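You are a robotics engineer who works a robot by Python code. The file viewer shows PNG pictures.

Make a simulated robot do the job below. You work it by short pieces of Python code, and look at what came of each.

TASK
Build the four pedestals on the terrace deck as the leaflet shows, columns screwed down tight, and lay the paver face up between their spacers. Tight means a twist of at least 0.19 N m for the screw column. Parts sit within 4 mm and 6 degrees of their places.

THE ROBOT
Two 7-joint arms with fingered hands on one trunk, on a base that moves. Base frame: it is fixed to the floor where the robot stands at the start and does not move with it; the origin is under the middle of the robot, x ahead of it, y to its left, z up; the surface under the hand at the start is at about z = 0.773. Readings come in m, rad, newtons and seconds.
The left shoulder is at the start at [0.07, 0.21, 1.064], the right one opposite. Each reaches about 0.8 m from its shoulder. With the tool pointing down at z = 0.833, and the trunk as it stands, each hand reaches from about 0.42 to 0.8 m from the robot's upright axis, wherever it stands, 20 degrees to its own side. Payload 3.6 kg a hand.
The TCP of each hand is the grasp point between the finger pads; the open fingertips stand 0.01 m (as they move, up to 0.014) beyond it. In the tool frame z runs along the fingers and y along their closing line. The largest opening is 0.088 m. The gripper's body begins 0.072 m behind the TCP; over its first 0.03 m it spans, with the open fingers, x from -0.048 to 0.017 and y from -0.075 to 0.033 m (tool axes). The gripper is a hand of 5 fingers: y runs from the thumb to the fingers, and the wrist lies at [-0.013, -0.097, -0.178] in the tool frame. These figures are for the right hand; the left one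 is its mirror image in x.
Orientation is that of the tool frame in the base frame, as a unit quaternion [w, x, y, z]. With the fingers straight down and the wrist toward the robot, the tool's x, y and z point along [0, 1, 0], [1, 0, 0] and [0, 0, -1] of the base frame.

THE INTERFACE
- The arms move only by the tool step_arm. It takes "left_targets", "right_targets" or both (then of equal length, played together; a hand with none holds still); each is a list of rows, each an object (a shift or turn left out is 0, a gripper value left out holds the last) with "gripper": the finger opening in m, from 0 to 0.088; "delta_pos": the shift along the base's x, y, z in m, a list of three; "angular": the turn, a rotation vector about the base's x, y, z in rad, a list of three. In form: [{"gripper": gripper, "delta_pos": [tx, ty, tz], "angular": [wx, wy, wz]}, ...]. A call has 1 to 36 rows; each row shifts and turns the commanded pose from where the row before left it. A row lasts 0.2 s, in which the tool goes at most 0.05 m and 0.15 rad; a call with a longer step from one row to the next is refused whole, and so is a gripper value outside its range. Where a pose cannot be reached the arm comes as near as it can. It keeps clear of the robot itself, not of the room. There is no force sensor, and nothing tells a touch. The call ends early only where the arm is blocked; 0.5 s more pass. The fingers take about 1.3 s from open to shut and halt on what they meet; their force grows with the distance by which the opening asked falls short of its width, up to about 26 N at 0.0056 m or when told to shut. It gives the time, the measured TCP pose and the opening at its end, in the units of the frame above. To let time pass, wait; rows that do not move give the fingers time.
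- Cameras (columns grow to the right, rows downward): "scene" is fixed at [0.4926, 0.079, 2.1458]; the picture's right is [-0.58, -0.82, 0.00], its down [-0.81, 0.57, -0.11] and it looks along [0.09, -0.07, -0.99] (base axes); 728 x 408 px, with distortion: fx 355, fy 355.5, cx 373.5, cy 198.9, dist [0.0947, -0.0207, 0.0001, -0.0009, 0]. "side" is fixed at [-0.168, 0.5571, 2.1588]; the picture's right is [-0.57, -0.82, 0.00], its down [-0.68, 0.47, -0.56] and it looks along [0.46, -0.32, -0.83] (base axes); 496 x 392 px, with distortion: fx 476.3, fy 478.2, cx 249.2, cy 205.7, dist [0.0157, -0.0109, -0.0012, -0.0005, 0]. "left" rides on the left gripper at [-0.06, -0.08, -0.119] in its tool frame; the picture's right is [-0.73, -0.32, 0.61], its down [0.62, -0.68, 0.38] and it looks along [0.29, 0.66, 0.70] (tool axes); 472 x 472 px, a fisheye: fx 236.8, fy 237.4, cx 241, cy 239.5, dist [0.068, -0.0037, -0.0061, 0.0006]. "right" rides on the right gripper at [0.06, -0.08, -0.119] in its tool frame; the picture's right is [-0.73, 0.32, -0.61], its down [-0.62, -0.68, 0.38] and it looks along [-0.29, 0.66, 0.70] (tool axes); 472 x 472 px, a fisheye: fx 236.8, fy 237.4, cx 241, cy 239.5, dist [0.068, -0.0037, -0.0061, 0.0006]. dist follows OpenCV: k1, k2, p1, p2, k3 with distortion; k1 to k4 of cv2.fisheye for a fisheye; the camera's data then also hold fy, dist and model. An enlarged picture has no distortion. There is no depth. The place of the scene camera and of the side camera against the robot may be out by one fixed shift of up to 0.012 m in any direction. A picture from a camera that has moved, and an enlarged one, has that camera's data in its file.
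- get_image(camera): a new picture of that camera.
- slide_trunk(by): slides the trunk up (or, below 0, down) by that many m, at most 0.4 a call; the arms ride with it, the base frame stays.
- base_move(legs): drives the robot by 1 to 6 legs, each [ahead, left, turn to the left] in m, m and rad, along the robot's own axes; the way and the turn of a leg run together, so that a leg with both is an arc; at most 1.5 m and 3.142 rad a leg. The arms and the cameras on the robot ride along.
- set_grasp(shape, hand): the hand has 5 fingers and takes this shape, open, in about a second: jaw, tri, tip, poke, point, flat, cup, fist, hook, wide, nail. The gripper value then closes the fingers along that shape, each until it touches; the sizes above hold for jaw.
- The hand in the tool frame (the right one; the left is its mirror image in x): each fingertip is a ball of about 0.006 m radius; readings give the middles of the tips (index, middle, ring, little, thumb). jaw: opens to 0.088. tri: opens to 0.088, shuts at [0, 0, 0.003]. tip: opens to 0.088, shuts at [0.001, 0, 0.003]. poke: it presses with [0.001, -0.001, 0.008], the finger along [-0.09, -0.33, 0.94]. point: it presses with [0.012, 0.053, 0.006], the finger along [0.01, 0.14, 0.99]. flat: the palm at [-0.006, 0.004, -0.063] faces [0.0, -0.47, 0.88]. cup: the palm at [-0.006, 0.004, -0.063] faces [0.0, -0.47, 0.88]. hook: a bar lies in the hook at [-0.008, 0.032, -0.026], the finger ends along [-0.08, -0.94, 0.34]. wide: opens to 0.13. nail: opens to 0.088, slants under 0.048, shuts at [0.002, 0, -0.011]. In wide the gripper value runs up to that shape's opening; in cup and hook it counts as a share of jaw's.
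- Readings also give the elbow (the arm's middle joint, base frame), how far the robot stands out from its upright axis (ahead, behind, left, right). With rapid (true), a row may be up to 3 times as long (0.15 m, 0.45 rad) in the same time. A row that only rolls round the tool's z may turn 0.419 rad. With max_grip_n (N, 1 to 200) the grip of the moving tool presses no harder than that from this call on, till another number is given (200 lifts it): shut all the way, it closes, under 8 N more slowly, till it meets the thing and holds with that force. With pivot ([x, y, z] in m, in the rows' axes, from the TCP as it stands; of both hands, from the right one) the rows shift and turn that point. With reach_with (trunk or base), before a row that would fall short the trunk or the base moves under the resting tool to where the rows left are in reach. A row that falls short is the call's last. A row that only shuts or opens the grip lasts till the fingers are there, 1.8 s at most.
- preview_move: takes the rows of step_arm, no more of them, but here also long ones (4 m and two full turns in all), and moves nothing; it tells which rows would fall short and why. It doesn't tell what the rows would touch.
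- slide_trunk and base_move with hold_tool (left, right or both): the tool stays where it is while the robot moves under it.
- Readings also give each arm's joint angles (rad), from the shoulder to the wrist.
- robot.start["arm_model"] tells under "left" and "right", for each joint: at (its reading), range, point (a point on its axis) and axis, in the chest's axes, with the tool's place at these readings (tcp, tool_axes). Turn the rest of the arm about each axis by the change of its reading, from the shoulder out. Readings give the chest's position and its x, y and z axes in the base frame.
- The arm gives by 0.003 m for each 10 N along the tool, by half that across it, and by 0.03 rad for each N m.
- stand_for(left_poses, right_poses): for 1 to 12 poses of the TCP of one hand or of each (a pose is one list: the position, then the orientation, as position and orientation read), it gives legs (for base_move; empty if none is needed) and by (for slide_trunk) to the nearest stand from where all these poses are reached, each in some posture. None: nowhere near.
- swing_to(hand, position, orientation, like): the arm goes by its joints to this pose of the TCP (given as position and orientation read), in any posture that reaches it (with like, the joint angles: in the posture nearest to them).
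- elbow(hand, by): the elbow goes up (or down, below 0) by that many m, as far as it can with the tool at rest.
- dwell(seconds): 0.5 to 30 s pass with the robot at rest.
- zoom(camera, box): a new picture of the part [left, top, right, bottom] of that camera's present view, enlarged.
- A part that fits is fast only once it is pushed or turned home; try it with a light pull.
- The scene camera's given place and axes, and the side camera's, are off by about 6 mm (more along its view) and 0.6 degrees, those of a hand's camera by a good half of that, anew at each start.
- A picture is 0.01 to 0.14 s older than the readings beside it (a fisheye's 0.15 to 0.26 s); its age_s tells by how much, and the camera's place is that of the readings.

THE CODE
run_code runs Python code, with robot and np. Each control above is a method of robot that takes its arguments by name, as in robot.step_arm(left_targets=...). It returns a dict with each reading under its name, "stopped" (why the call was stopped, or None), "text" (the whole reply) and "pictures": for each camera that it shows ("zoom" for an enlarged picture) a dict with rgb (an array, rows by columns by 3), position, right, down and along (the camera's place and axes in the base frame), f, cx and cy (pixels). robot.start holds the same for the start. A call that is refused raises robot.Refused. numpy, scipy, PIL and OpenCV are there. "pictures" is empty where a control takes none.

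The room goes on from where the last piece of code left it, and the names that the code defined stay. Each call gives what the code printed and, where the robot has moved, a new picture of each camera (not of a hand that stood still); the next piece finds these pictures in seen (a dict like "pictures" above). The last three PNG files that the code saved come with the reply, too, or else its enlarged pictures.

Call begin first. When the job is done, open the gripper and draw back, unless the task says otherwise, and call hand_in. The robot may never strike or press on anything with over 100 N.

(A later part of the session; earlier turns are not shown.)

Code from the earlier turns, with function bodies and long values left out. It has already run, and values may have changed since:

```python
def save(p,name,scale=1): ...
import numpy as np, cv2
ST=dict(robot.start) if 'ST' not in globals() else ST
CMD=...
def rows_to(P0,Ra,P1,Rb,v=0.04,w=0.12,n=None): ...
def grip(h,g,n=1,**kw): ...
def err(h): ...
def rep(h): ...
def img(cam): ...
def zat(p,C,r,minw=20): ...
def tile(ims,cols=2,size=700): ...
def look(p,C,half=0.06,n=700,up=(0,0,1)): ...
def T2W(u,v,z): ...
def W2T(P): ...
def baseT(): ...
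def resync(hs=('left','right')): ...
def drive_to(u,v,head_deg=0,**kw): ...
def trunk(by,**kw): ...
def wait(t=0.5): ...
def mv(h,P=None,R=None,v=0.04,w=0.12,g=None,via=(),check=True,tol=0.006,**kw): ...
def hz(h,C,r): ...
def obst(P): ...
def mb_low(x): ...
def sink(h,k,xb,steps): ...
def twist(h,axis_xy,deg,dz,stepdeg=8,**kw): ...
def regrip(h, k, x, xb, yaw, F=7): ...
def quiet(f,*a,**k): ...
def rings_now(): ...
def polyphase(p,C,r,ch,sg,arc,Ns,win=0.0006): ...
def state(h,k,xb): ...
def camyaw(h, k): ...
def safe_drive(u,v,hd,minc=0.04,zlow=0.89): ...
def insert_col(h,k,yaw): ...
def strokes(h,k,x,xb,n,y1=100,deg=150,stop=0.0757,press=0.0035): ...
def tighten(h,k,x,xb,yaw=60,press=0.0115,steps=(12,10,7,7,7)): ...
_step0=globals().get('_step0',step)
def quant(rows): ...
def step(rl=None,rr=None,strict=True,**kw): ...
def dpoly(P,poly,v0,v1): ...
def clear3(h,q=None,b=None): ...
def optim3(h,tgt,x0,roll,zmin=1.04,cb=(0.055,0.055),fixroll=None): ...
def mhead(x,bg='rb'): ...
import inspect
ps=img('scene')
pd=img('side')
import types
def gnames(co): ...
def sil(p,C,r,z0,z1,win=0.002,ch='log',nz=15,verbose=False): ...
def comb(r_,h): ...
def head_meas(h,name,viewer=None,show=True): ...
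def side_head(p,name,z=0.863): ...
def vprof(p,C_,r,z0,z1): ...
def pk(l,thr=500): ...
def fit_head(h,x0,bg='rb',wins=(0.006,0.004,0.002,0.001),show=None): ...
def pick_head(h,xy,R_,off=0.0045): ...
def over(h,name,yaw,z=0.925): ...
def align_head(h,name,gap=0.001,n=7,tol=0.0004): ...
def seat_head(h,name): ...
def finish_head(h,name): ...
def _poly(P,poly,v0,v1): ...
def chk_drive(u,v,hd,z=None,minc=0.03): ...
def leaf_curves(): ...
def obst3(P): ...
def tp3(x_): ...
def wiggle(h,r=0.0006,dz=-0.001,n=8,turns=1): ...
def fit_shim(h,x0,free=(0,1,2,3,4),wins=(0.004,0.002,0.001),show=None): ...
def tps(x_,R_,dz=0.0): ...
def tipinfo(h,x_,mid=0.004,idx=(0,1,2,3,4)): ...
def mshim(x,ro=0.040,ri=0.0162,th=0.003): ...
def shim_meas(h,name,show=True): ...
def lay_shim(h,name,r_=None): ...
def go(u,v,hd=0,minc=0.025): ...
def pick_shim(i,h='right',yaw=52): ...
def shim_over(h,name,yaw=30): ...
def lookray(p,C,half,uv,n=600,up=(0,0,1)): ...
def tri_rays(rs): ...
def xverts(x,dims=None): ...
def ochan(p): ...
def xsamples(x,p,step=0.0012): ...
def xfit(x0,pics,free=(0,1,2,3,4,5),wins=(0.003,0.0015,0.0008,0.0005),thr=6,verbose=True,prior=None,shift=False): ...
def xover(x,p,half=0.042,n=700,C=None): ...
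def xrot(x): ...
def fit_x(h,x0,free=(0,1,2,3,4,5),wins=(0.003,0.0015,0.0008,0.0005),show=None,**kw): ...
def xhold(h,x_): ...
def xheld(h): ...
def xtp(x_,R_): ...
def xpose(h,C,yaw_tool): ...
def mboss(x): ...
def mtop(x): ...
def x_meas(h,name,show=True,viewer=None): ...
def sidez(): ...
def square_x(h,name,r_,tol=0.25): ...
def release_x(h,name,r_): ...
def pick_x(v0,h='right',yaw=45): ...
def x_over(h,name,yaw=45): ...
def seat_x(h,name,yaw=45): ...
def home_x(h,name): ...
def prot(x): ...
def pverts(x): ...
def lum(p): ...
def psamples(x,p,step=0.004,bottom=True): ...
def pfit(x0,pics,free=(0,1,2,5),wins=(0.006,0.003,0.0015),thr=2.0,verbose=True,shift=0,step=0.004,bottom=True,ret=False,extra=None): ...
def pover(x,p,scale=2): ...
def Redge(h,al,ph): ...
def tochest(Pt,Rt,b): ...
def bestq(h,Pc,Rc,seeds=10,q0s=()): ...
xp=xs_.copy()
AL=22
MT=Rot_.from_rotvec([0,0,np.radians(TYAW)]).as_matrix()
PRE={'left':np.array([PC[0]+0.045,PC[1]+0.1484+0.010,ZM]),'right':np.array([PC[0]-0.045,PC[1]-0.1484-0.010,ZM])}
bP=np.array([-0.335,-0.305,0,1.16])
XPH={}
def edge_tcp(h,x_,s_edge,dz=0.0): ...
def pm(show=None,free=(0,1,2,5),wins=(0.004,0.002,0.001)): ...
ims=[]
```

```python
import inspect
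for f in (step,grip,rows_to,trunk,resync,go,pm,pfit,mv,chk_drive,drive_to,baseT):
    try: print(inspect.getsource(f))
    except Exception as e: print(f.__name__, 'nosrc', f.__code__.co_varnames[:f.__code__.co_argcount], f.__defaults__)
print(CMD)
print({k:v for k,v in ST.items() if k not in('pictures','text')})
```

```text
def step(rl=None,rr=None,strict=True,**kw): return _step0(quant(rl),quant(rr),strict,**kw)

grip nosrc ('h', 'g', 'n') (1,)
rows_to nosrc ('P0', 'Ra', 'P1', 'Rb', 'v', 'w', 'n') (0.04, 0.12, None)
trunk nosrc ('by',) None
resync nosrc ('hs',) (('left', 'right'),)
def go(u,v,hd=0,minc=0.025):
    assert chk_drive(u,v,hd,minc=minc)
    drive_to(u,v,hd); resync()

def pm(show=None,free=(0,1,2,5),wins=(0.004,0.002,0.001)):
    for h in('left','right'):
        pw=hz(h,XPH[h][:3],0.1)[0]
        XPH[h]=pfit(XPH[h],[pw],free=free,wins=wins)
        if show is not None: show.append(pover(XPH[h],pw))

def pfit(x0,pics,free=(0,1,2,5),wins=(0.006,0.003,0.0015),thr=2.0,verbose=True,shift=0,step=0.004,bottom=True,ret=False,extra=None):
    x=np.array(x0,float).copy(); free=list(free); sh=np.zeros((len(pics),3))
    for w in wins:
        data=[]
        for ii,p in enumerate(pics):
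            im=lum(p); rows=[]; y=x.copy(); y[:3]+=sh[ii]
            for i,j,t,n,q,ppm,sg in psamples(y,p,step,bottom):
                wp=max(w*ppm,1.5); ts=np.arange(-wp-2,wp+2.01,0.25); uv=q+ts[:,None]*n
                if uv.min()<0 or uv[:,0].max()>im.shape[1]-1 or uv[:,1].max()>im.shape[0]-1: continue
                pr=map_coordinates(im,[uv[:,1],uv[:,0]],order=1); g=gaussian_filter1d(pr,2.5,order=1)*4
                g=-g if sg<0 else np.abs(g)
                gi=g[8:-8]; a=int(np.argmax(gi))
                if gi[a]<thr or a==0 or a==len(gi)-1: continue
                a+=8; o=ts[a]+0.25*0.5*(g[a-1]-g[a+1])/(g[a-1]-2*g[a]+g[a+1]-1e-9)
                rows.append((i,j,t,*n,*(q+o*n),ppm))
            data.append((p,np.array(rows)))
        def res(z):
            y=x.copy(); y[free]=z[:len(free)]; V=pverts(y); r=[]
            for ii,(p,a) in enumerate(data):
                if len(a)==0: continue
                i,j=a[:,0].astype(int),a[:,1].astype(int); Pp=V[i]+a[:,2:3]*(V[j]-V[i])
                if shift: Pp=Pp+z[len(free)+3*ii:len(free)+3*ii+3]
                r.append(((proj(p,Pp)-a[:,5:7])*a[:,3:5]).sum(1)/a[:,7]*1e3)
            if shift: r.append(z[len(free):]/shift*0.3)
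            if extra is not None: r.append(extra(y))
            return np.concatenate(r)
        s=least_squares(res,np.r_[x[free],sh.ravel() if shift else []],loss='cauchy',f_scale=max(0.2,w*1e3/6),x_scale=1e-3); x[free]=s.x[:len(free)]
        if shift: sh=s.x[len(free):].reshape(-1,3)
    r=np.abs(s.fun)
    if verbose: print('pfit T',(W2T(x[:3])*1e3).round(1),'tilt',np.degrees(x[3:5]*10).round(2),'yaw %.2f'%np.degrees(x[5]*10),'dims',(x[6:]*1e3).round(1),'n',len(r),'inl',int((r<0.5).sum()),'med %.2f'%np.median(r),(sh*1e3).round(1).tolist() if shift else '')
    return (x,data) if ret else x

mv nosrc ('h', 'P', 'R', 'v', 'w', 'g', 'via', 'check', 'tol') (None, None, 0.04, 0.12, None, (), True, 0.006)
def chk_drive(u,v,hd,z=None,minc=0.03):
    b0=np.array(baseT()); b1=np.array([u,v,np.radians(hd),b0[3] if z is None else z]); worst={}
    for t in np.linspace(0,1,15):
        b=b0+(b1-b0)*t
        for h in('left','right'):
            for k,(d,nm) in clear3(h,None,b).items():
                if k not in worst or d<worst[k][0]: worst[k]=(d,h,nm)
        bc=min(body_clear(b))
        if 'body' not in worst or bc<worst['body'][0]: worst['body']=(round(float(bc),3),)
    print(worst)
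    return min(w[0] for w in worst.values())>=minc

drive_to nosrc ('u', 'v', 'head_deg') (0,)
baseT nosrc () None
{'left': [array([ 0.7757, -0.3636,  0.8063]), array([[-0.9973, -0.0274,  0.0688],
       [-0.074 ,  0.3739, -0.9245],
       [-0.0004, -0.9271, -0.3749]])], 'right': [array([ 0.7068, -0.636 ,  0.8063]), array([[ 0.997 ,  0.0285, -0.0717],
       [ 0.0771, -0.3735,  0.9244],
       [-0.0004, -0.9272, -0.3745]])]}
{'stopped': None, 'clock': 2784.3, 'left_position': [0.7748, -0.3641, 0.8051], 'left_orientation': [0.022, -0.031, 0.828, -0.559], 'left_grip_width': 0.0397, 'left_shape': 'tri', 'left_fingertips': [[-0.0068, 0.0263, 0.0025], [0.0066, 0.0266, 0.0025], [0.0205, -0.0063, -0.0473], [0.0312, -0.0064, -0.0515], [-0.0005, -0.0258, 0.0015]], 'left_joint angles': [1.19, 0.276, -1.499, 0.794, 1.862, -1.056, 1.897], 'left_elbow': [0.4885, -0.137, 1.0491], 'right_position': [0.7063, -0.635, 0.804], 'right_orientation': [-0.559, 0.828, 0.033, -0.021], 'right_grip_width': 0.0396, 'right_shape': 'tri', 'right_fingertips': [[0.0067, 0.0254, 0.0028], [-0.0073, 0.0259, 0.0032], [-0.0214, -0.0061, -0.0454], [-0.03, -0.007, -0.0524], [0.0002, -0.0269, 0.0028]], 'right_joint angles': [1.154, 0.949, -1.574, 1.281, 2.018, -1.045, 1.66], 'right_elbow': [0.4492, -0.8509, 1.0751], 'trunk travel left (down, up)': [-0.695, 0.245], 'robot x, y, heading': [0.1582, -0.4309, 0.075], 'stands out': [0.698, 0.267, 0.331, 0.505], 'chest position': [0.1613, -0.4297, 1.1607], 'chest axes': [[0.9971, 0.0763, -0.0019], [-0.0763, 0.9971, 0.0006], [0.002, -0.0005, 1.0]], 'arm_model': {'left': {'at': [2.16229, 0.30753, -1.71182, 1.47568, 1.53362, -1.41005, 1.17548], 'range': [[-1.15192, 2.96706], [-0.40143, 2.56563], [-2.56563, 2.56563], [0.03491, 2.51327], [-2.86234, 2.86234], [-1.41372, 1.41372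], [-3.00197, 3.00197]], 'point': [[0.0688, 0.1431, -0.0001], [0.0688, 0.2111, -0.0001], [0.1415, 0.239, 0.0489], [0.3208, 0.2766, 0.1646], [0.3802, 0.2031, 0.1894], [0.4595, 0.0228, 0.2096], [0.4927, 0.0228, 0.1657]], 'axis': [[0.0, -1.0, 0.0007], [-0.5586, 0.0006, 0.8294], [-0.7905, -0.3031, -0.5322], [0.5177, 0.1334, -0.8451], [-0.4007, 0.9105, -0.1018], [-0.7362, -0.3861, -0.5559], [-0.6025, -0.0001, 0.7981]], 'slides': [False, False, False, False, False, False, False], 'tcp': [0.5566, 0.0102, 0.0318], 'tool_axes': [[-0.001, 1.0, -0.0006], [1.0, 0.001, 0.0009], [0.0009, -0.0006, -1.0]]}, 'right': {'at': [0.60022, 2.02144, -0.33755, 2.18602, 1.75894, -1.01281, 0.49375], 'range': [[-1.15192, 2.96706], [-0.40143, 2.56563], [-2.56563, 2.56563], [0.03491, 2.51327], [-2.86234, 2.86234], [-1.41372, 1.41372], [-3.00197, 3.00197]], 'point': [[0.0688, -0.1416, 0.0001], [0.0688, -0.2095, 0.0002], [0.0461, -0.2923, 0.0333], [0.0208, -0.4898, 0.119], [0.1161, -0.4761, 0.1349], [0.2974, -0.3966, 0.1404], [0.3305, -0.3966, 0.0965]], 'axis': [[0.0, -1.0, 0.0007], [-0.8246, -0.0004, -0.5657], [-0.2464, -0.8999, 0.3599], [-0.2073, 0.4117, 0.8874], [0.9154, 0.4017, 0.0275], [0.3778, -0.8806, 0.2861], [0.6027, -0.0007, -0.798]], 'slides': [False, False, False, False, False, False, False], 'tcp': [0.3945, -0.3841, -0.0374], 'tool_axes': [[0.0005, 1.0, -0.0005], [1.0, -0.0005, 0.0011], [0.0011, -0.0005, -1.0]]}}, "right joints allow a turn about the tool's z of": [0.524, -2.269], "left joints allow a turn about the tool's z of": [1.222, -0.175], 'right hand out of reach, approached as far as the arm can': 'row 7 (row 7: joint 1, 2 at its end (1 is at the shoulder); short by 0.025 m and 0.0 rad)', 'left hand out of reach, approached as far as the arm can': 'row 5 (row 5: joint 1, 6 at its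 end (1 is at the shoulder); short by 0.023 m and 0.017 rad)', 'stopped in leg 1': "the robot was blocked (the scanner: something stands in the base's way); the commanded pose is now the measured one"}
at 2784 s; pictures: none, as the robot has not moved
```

```python
S=[]
pm(S)
save(np.hstack([np.array(s) if not isinstance(s,np.ndarray) else s for s in S]),'a.png')
ps=img('scene'); pd=img('side')
save(ps['rgb'],'b.png'); save(pd['rgb'],'c.png')
import dis
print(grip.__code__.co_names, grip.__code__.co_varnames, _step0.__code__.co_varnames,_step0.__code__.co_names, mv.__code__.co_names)
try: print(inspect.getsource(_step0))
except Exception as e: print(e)
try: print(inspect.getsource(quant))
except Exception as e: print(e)
```

```text
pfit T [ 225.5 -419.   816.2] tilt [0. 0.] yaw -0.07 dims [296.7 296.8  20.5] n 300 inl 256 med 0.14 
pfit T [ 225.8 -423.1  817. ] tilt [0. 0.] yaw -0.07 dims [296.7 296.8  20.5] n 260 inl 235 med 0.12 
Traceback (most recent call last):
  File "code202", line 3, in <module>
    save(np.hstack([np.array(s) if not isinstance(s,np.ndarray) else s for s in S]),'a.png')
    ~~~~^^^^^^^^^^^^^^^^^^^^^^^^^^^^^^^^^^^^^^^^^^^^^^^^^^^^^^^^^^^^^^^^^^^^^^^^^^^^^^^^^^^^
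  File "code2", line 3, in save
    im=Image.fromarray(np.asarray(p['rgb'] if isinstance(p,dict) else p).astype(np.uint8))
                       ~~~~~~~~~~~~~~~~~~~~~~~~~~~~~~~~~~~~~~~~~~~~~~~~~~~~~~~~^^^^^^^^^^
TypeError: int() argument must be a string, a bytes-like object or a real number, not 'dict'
at 2784 s; pictures: 3780_zoom.png, 3782_zoom.png
```

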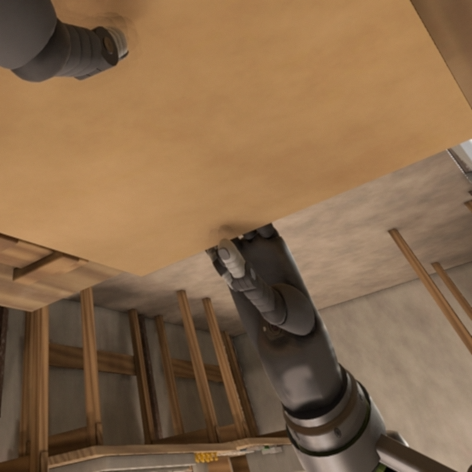

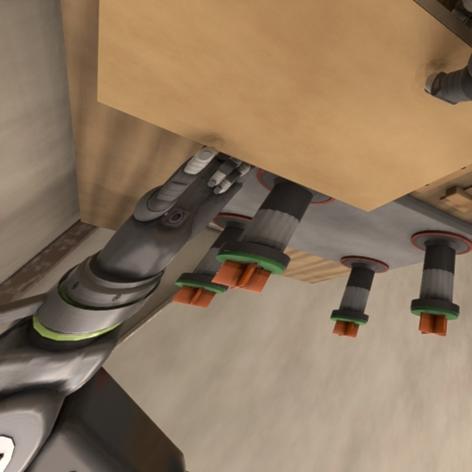

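```python
ps=img('scene'); pd=img('side')
save(ps,'b.png'); save(pd,'c.png')
save(np.hstack([s['rgb'] for s in S]),'a.png')
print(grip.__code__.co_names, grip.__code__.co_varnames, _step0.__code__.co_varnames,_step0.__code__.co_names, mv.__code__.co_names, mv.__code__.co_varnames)
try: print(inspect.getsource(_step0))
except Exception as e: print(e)
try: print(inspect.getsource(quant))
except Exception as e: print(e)
```

```text
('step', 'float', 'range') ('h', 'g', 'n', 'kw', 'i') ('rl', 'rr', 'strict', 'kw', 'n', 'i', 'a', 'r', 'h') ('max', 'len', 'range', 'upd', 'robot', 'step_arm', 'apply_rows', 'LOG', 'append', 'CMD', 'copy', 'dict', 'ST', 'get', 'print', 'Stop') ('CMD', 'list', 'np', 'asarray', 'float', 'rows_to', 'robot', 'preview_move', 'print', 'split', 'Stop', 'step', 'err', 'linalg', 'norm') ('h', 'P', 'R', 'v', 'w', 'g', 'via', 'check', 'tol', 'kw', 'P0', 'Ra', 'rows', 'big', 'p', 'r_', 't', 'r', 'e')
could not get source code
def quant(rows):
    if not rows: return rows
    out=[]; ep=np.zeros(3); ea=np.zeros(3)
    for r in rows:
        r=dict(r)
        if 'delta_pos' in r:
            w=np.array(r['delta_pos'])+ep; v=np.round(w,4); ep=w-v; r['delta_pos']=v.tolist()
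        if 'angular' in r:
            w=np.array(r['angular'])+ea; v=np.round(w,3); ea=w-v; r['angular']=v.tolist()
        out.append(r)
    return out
at 2784 s; pictures: b.png, c.png, a.png
```

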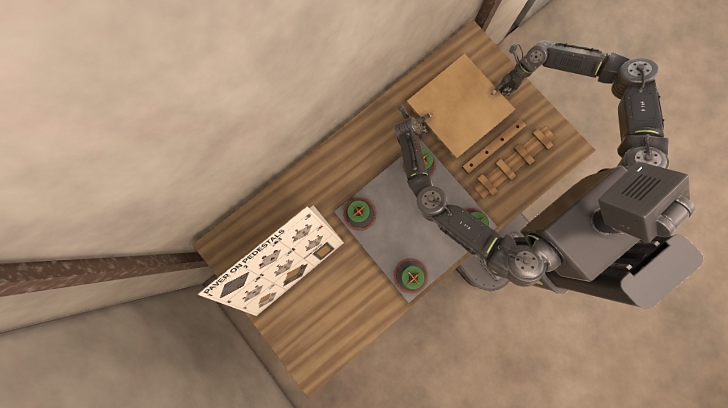

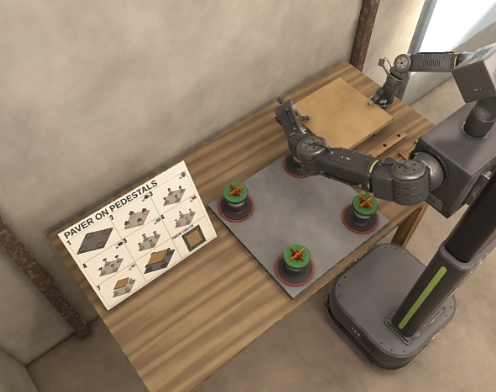

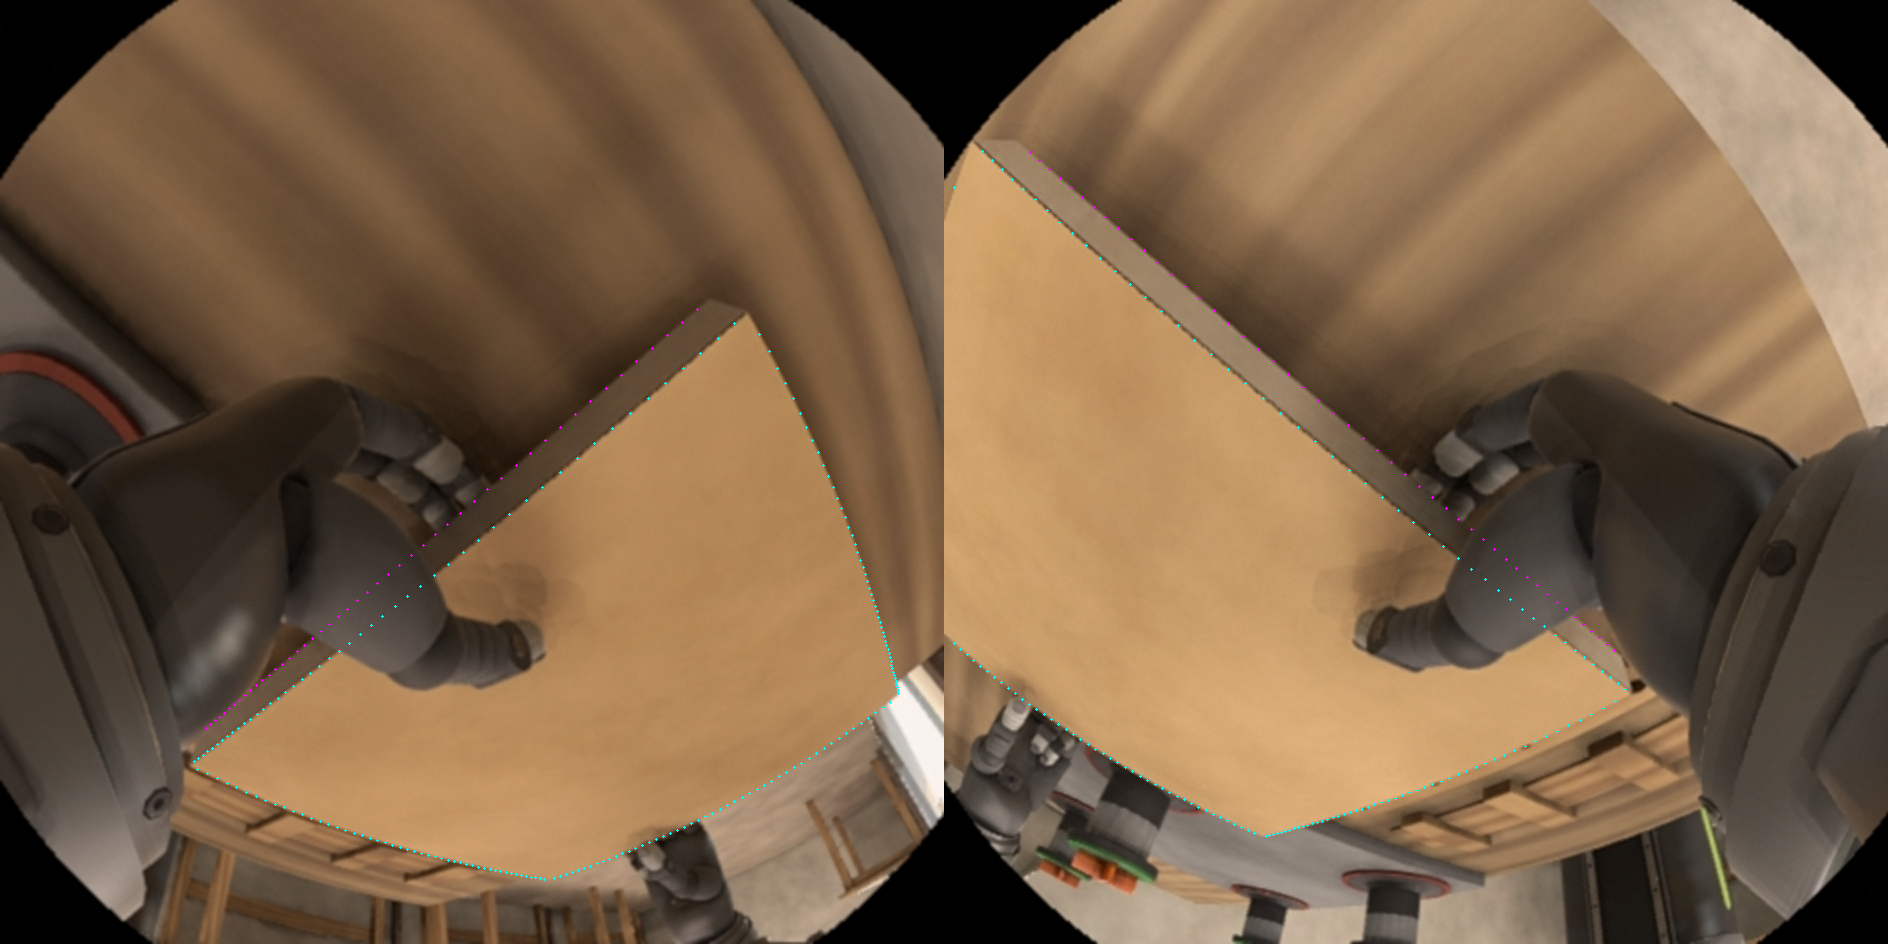

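```python
def mv2(dl,dr=None,n=None,v=0.02,**kw):
    """shift both hands; dl, dr in table axes"""
    if dr is None: dr=dl
    dl=MT@np.array(dl,float); dr=MT@np.array(dr,float)
    if n is None: n=max(1,int(np.ceil(max(np.linalg.norm(dl),np.linalg.norm(dr))/v)))
    return step([{'delta_pos':(dl/n).tolist()} for i in range(n)],[{'delta_pos':(dr/n).tolist()} for i in range(n)],**kw)
def r2():
    for h in('left','right'):
        print(h,'T',(W2T(np.array(ST[h+'_position']))*1e3).round(1),'err',((np.array(ST[h+'_position'])-CMD[h][0])@MT*1e3).round(1),'w',ST[h+'_grip_width'],'q',np.round(ST[h+'_joint angles'],2).tolist())
        print('   tips',(np.array(ST[h+'_fingertips'])[[0,1,4]]*1e3).round(1).tolist())
    print('chest',ST['chest position'],ST['stopped'])
print(MT)
mv2([0,-0.0015,0.001],[0,0.0015,0.0015],n=2); r2()
step([{'gripper':0.028}],[{'gripper':0.028}],max_grip_n=5); r2()
pm()
```

```text
[[ 0.997 -0.077  0.   ]
 [ 0.077  0.997  0.   ]
 [ 0.     0.     1.   ]]
left T [ 270.8 -288.3  807.5] err [0.8 0.4 0.2] w 0.0397 q [1.19, 0.27, -1.5, 0.79, 1.86, -1.06, 1.9]
   tips [[-6.8, 26.3, 2.5], [6.6, 26.6, 2.5], [-0.5, -25.8, 1.5]]
right T [ 180.9 -552.2  805.8] err [ 0.5 -0.2 -2. ] w 0.0396 q [1.16, 0.95, -1.57, 1.28, 2.02, -1.05, 1.66]
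   tips [[6.7, 25.4, 2.8], [-7.3, 25.9, 3.2], [0.2, -26.9, 2.8]]
chest [0.1613, -0.4297, 1.1607] None
left T [ 270.9 -288.6  807.7] err [0.9 0.1 0.4] w 0.0283 q [1.19, 0.27, -1.5, 0.79, 1.86, -1.06, 1.9]
   tips [[-7.7, 19.6, 3.3], [6.7, 19.9, 3.6], [0.5, -20.4, 1.7]]
right T [ 180.9 -552.1  805.9] err [ 0.5 -0.1 -1.9] w 0.0284 q [1.16, 0.95, -1.57, 1.28, 2.02, -1.05, 1.66]
   tips [[7.6, 20.5, 2.8], [-7.6, 21.0, 3.5], [-0.1, -19.8, 2.1]]
chest [0.1613, -0.4297, 1.1607] None
pfit T [ 225.  -419.3  815.8] tilt [0. 0.] yaw -0.05 dims [296.7 296.8  20.5] n 304 inl 261 med 0.17 
pfit T [ 224.8 -422.4  817. ] tilt [0. 0.] yaw -0.06 dims [296.7 296.8  20.5] n 260 inl 235 med 0.14
at 2786 s; pictures: scene, right, left, side, 3788_zoom.png, 3790_zoom.png
```

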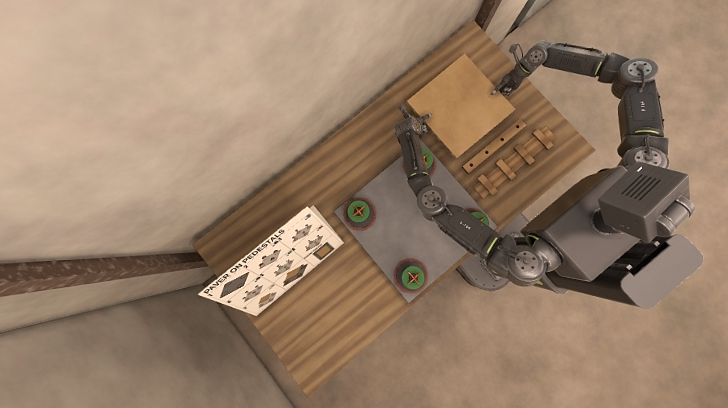

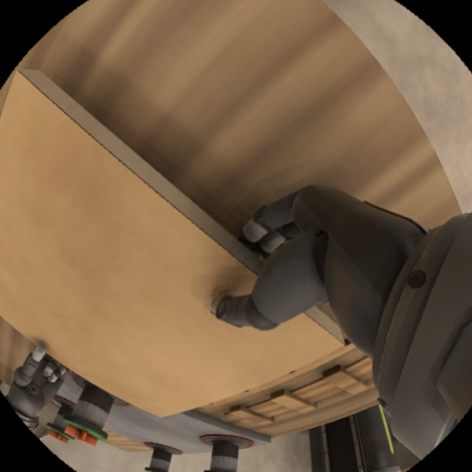

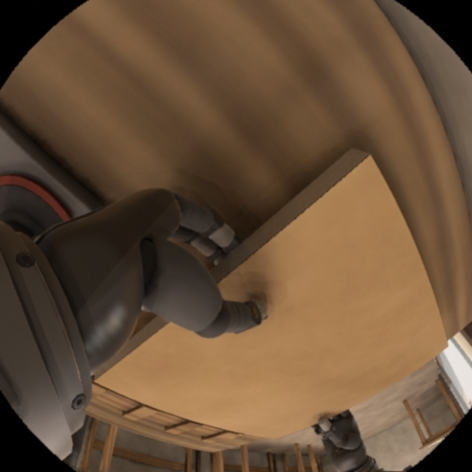

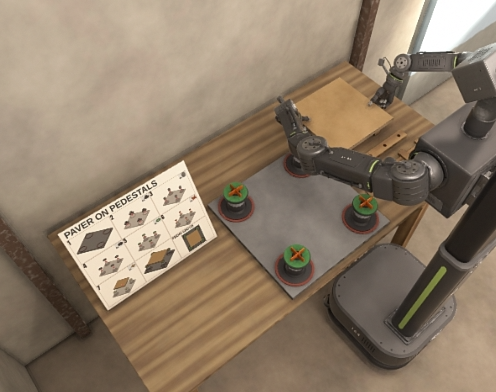

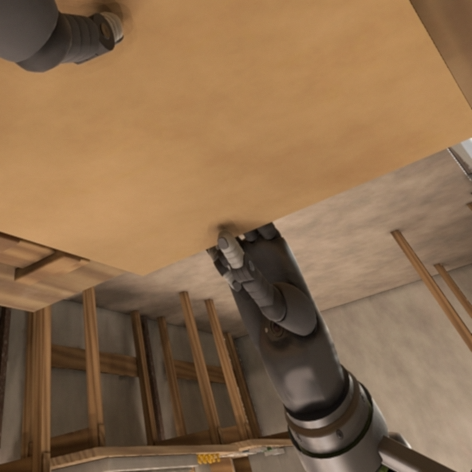

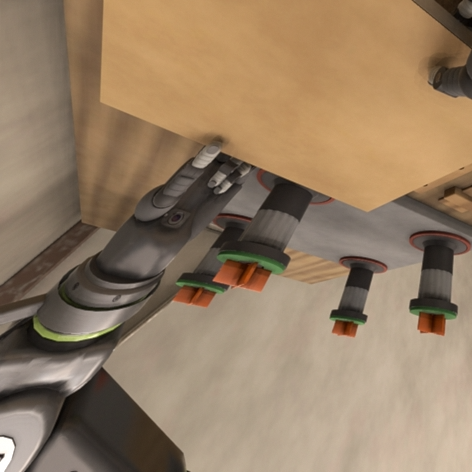

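```python
step([{'gripper':0.0}],[{'gripper':0.0}],max_grip_n=6); r2()
pm(free=(0,1,2,3,4,5))
step([{'gripper':0.0}],[{'gripper':0.0}],max_grip_n=200); wait(0.6); r2()
pm(free=(0,1,2,3,4,5))
print(ST.get('text','')[:1500])
```

```text
left T [ 270.8 -288.4  807.3] err [0.8 0.3 0. ] w 0.0181 q [1.19, 0.27, -1.5, 0.79, 1.86, -1.06, 1.9]
   tips [[-7.8, 14.6, 3.7], [7.1, 15.9, 2.6], [-0.2, -14.6, 2.5]]
right T [ 181.1 -552.2  806. ] err [ 0.7 -0.2 -1.8] w 0.0179 q [1.16, 0.95, -1.58, 1.28, 2.01, -1.05, 1.67]
   tips [[7.3, 15.6, 3.6], [-7.0, 15.2, 3.0], [-0.6, -15.9, 2.4]]
chest [0.1614, -0.4298, 1.1607] None
pfit T [ 225.1 -419.2  816.1] tilt [-0.01 -0.11] yaw -0.07 dims [296.7 296.8  20.5] n 306 inl 256 med 0.13 
pfit T [ 225.  -422.3  816.8] tilt [0.1  0.04] yaw -0.04 dims [296.7 296.8  20.5] n 260 inl 241 med 0.14 
left T [ 271.1 -289.2  806.6] err [ 1.1 -0.5 -0.7] w 0.0154 q [1.19, 0.27, -1.49, 0.79, 1.86, -1.06, 1.89]
   tips [[-6.3, 14.9, 3.0], [7.1, 14.4, 3.9], [0.2, -13.3, 1.9]]
right T [ 178.6 -551.6  805. ] err [-1.8  0.4 -2.8] w 0.0145 q [1.16, 0.95, -1.57, 1.28, 2.02, -1.06, 1.66]
   tips [[8.1, 13.4, 2.7], [-3.9, 14.3, 3.4], [1.3, -14.8, 1.2]]
chest [0.1611, -0.4297, 1.1607] None
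pfit T [ 224.6 -418.8  815. ] tilt [ 0.16 -0.39] yaw -0.09 dims [296.7 296.8  20.5] n 292 inl 251 med 0.11 
pfit T [ 226.2 -422.9  816.7] tilt [-0.49  0.26] yaw -0.00 dims [296.7 296.8  20.5] n 256 inl 230 med 0.11 
clock: 2789.4
left_position: [0.7769, -0.3655, 0.8066]
left_orientation: [0.022, -0.03, 0.826, -0.562]
left_grip_width: 0.0154
left_shape: tri
left_fingertips: [[-0.0063, 0.0149, 0.003], [0.0071, 0.0144, 0.0039], [0.021, -0.0034, -0.0547], [0.0305, -0.005, -0.0585], [0.0002, -0.0133, 0.0019]]
left_joint angles: [1.19, 0.271, -1.494, 0.791, 1.864, -1.056, 1.894]
left_elbow: [0.4888, -0.1382, 1.0476]
right_position: [0.7049, -0.6343, 0.805]
right_orientation: [-0.56, 0.827, 0.029, -0.024]
right_grip_width: 0.0145
right_shape: tri
right_fingertips: [[0.0081, 0.0134, 0.0027], [-0.0039, 0.0143, 0.0034], [-0.0212, -0.0041, -0.0554], [-0.0307, -0.005, -0.0592], [0.0013, -0.0148, 0.0012]]
right_joint angles: [1.157, 0.946, -1.573, 1.276, 2.025, -1.058, 1.663]
right_elbow: [0.4462, -0.8493, 1.0779]
trunk travel left (down, up): [-0.695, 0.245]
robot x, y, heading: [0.1582, -0.4309, 0.075]
stands out: [0.698, 0.267, 0.33, 0.504]
chest position: [0.1611, -0.4297, 1.1607]
chest axes: [[0.9971, 0.0762, -0.0017], [-0.0762, 0.9971, 0.0005], [0.0018, -0.0004, 1.0]]
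at 2789 s; pictures: scene, right, left, side, 3796_zoom.png, 3800_zoom.png, 3802_zoom.png
```

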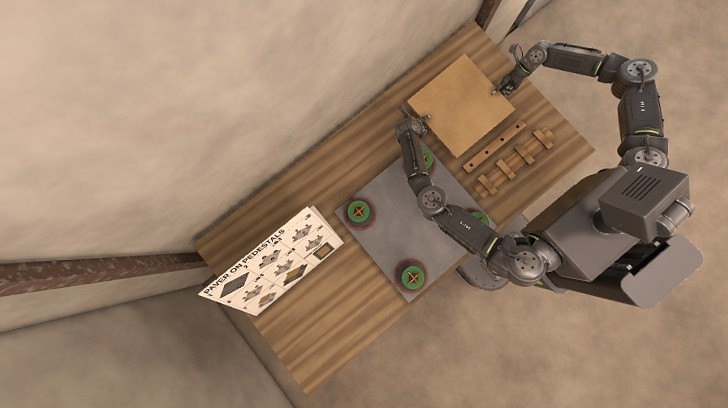

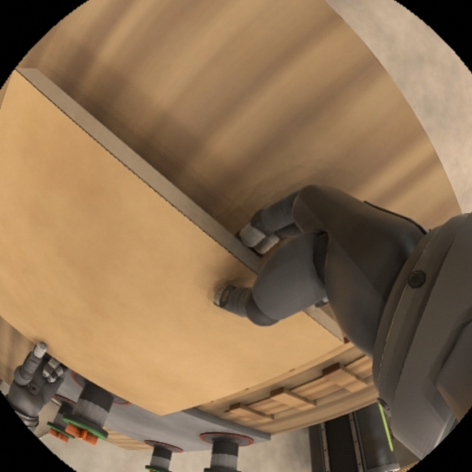

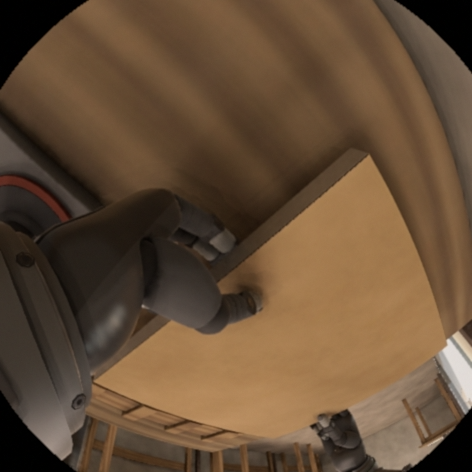

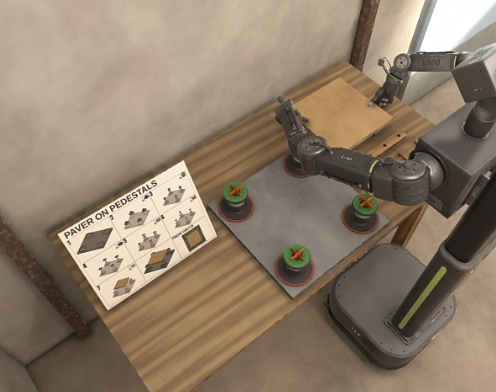

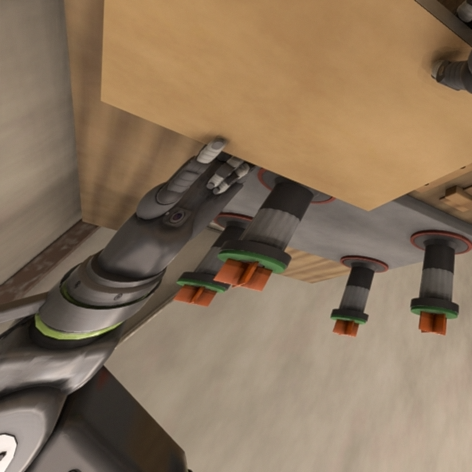

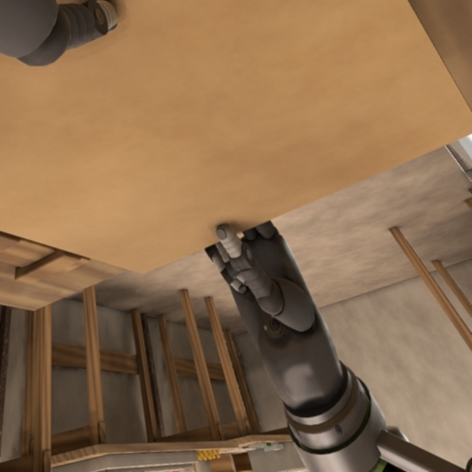

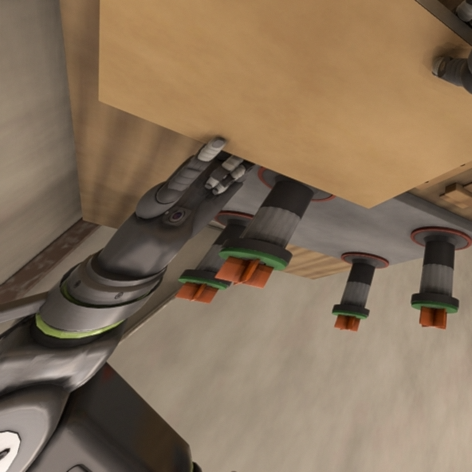

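```python
CM0={h:[CMD[h][0].copy(),CMD[h][1].copy()] for h in CMD}
trunk(0.010); wait(1.0); r2()
print({h:(CMD[h][0]-CM0[h][0]).round(4) for h in CMD})
for h in XPH: XPH[h][2]+=0.005
pm(free=(0,1,2,3,4,5),wins=(0.008,0.004,0.002,0.001))
```

```text
chest z 1.1682
left T [ 271.1 -291.2  812.6] err [ 0.1 -1.3  0.1] w 0.0143 q [1.2, 0.28, -1.52, 0.81, 1.87, -1.05, 1.91]
   tips [[-11.8, 18.3, 4.3], [6.4, 17.5, 4.0], [-0.7, -8.8, 0.9]]
right T [ 182.1 -550.3  810.5] err [ 0.9 -0.6 -1.1] w 0.0149 q [1.16, 0.95, -1.58, 1.29, 2.02, -1.04, 1.67]
   tips [[6.5, 17.7, 4.4], [-12.4, 18.0, 4.4], [-0.9, -8.1, 1.0]]
chest [0.1654, -0.4287, 1.1684] None
{'left': array([ 0.001 , -0.0011,  0.0052]), 'right': array([0.0006, 0.0024, 0.0038])}
pfit T [ 225.9 -418.5  817.8] tilt [-0.88  0.05] yaw -0.40 dims [296.7 296.8  20.5] n 296 inl 268 med 0.10 
pfit T [ 225.  -421.6  816. ] tilt [-0.25  0.05] yaw -0.15 dims [296.7 296.8  20.5] n 260 inl 238 med 0.15
at 2791 s; pictures: scene, right, left, side, 3807_zoom.png, 3809_zoom.png
```

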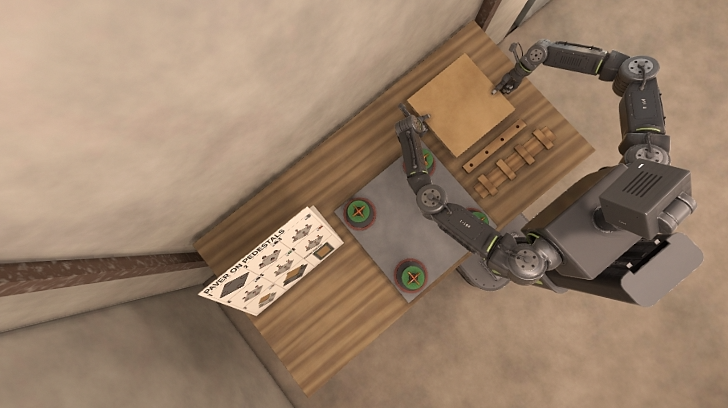

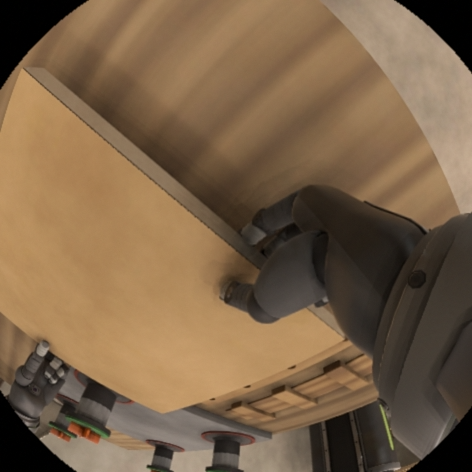

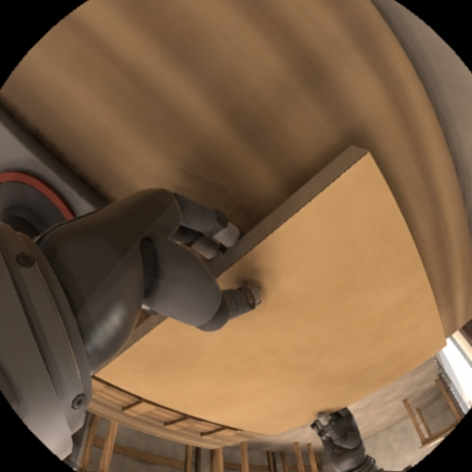

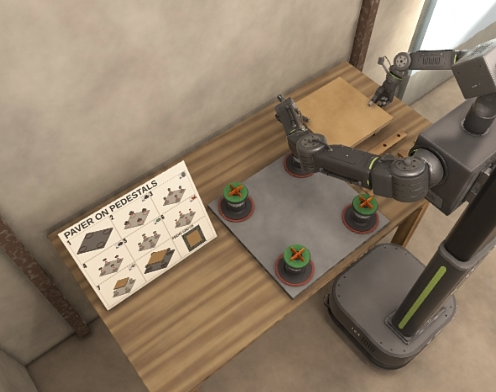

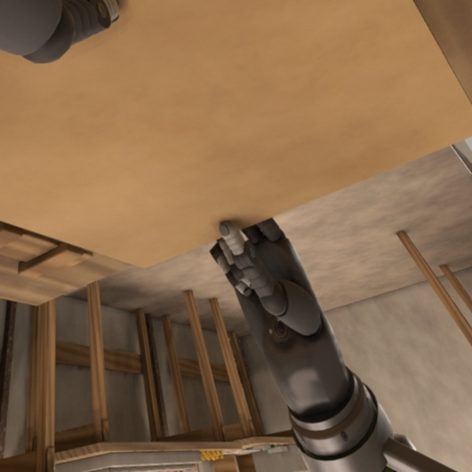

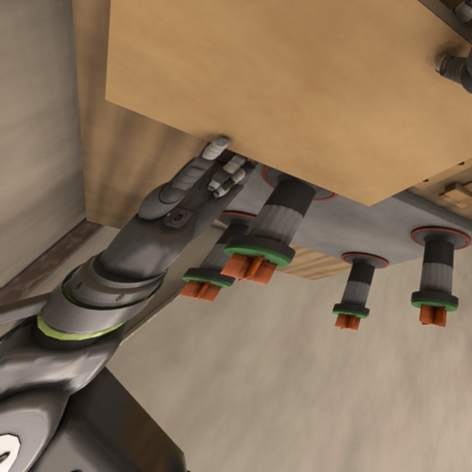

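```python
trunk(0.008); wait(1.0); r2()
print(ST['chest axes'])
for h in XPH: XPH[h][2]+=0.005
pm(free=(0,1,2,3,4,5),wins=(0.008,0.004,0.002,0.001))
def inhand():
    for h in('left','right'):
        x=XPH[h]; Rp=prot(x); 
        P=CMD[h][0]; print(h,'TCP in paver frame (mm)',((P-x[:3])@Rp*1e3).round(1))
try: inhand()
except Exception as e: print(e)
pz=zat(img('scene'),T2W(0.2246,-0.4186,0.82),0.22)
xs=XPH['left'].copy(); xs=pfit(xs,[pz],free=(0,1,2,5),wins=(0.008,0.004,0.002),bottom=False)
save(pover(xs,pz),'a.png')
```

```text
chest z 1.1752
left T [ 271.6 -291.6  823.7] err [ 0.5 -1.3  1. ] w 0.0143 q [1.2, 0.28, -1.51, 0.82, 1.87, -1.06, 1.92]
   tips [[-11.8, 18.3, 4.3], [6.4, 17.5, 4.0], [-0.7, -8.8, 0.9]]
right T [ 181.5 -551.1  823.4] err [-0.3 -1.  -0. ] w 0.0149 q [1.16, 0.96, -1.57, 1.3, 2.02, -1.05, 1.68]
   tips [[6.5, 17.7, 4.4], [-12.4, 18.0, 4.4], [-0.9, -8.1, 1.0]]
chest [0.166, -0.4291, 1.1752] None
[[0.9971, 0.0763, -0.0062], [-0.0763, 0.9971, 0.0015], [0.0063, -0.001, 1.0]]
pfit T [ 226.3 -419.3  827.6] tilt [-1.3   0.11] yaw -0.28 dims [296.7 296.8  20.5] n 296 inl 249 med 0.10 
pfit T [ 226.7 -423.1  829.8] tilt [-1.39  0.48] yaw -0.30 dims [296.7 296.8  20.5] n 251 inl 208 med 0.10 
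left TCP in paver frame (mm) [ 44.1 129.2  -5.4]
right TCP in paver frame (mm) [ -44.4 -127.1   -6.6]
pfit T [ 225.9 -419.1  829.3] tilt [-1.3   0.11] yaw -0.19 dims [296.7 296.8  20.5] n 285 inl 272 med 0.13
at 2794 s; pictures: scene, right, left, side, a.png
```

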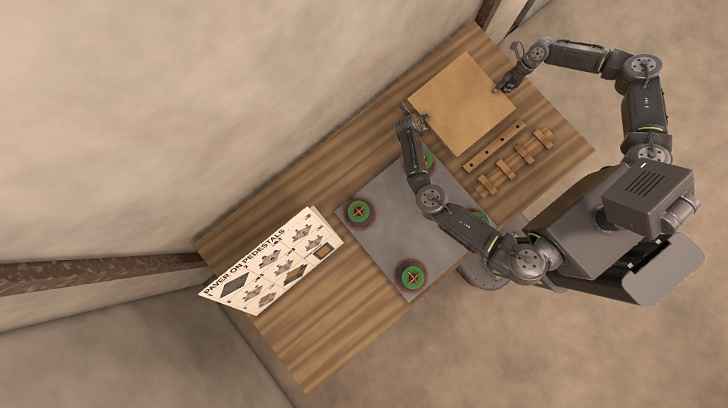

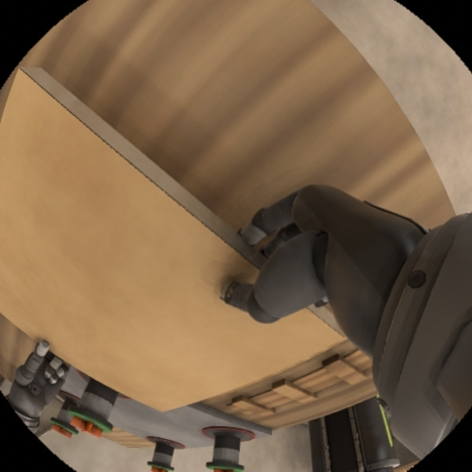

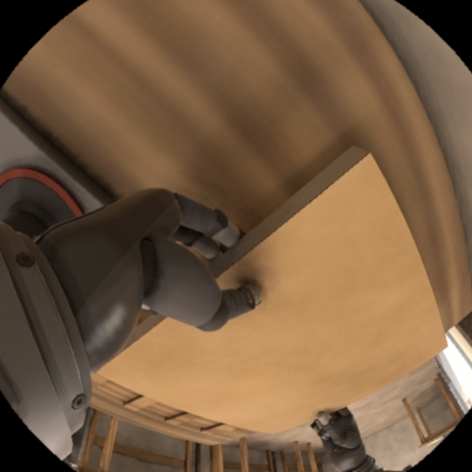

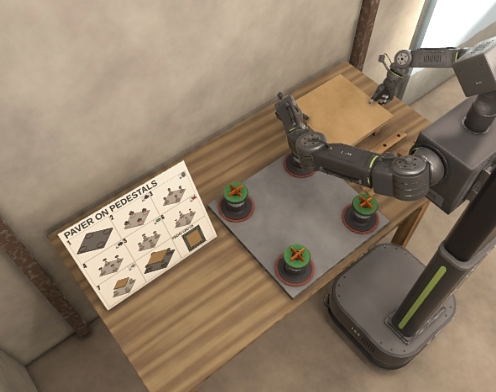

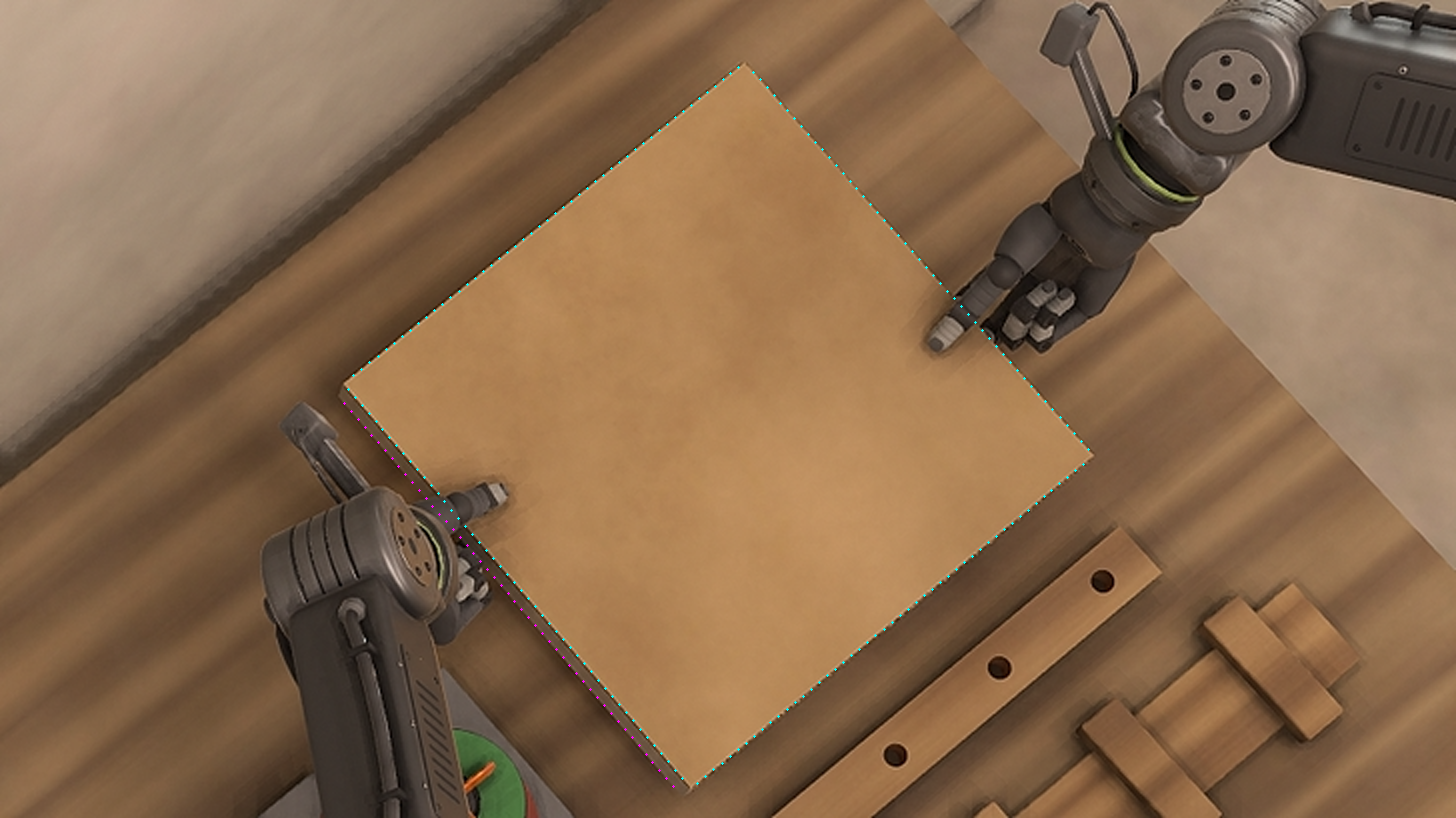

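```python
def ptool(h):
    # paver pose in the hand's tool frame
    x=XPH[h]; Rp=prot(x); P,R=CMD[h]
    return ((P-x[:3])@Rp*1e3).round(1), np.degrees(Rotation.from_matrix(Rp.T@R@Redge(h,22,0).T@MT).as_rotvec()).round(2)
from scipy.spatial.transform import Rotation
print([ptool(h) for h in CMD])
wait(12); r2()
pm(free=(0,1,2,3,4,5),wins=(0.004,0.002,0.001))
print([ptool(h) for h in CMD])
```

```text
[(array([ 44.1, 129.2,  -5.4]), array([0.07, 1.68, 4.61])), (array([ -44.4, -127.1,   -6.6]), array([0.86, 1.35, 4.64]))]
left T [ 271.6 -291.6  823.5] err [ 0.5 -1.3  0.8] w 0.0143 q [1.2, 0.28, -1.51, 0.82, 1.87, -1.06, 1.92]
   tips [[-11.8, 18.3, 4.3], [6.4, 17.5, 4.0], [-0.7, -8.8, 0.9]]
right T [ 181.5 -551.1  823.3] err [-0.3 -1.  -0.1] w 0.0149 q [1.16, 0.96, -1.57, 1.3, 2.02, -1.05, 1.68]
   tips [[6.5, 17.7, 4.4], [-12.4, 18.0, 4.4], [-0.9, -8.1, 1.0]]
chest [0.166, -0.4291, 1.1752] None
pfit T [ 226.2 -419.3  827.6] tilt [-1.33  0.11] yaw -0.29 dims [296.7 296.8  20.5] n 293 inl 245 med 0.11 
pfit T [ 226.8 -423.1  829.7] tilt [-1.41  0.48] yaw -0.29 dims [296.7 296.8  20.5] n 247 inl 209 med 0.11 
[(array([ 44.1, 129.2,  -5.4]), array([0.08, 1.71, 4.62])), (array([ -44.5, -127.2,   -6.5]), array([0.86, 1.37, 4.63]))]
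at 2806 s; pictures: scene, side, 3822_zoom.png, 3824_zoom.png
```

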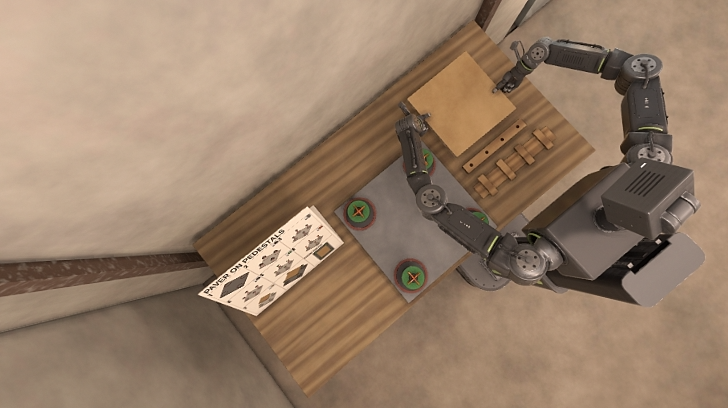

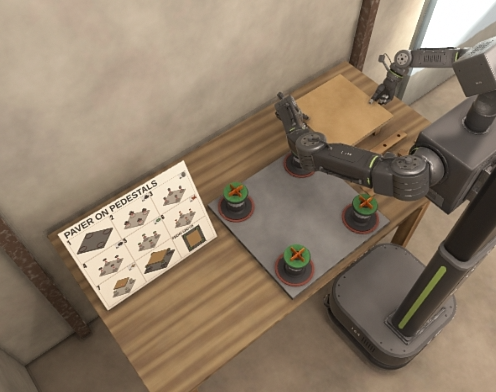

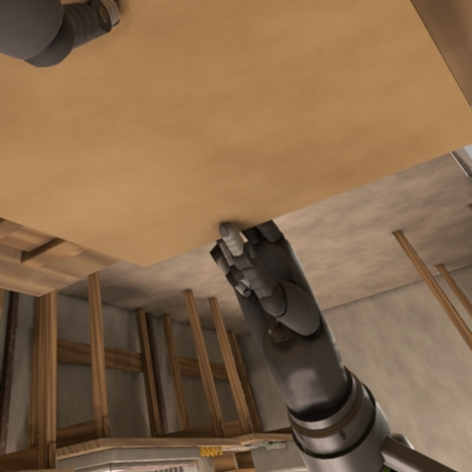

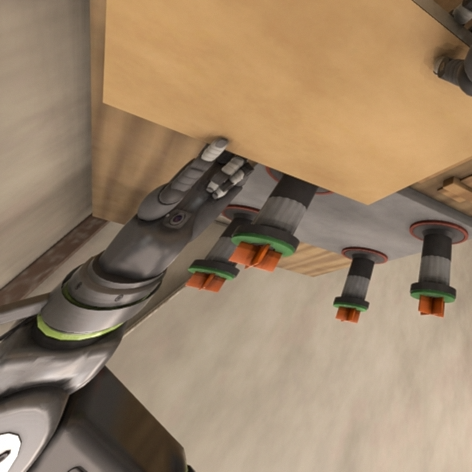

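```python
def attach():
    global ATT
    ATT={h:((XPH[h][:3]-CMD[h][0])@CMD[h][1]) for h in CMD}
def follow():
    for h in CMD: XPH[h][:3]=CMD[h][0]+CMD[h][1]@ATT[h]
attach()
trunk(0.12); wait(1.0); r2(); follow()
pm(free=(0,1,2,3,4,5),wins=(0.006,0.003,0.002,0.001))
print([ptool(h) for h in CMD]); print(baseT())
```

```text
chest z 1.298
left T [ 271.1 -291.7  942.2] err [ 0.1 -0.  -0.8] w 0.0143 q [1.19, 0.28, -1.5, 0.82, 1.86, -1.05, 1.91]
   tips [[-11.8, 18.3, 4.3], [6.4, 17.5, 4.0], [-0.7, -8.8, 0.9]]
right T [ 182.4 -551.1  942. ] err [ 0.1 -0.4 -0.7] w 0.015 q [1.16, 0.96, -1.57, 1.3, 2.01, -1.05, 1.67]
   tips [[6.5, 17.7, 4.4], [-12.4, 18.0, 4.4], [-0.9, -8.1, 1.0]]
chest [0.1665, -0.43, 1.298] None
pfit T [ 226.2 -420.8  948.2] tilt [-1.45  0.37] yaw -0.30 dims [296.7 296.8  20.5] n 281 inl 235 med 0.12 
pfit T [ 225.9 -422.5  947.2] tilt [-1.46  0.26] yaw -0.26 dims [296.7 296.8  20.5] n 246 inl 220 med 0.16 
[(array([ 44. , 129.4,  -5.2]), array([0.3 , 1.77, 4.54])), (array([ -43.2, -128.4,   -4.2]), array([0.61, 1.57, 4.58]))]
[-0.3424 -0.3065 -0.0007  1.298 ]
at 2808 s; pictures: scene, right, left, side, 3829_zoom.png, 3831_zoom.png
```

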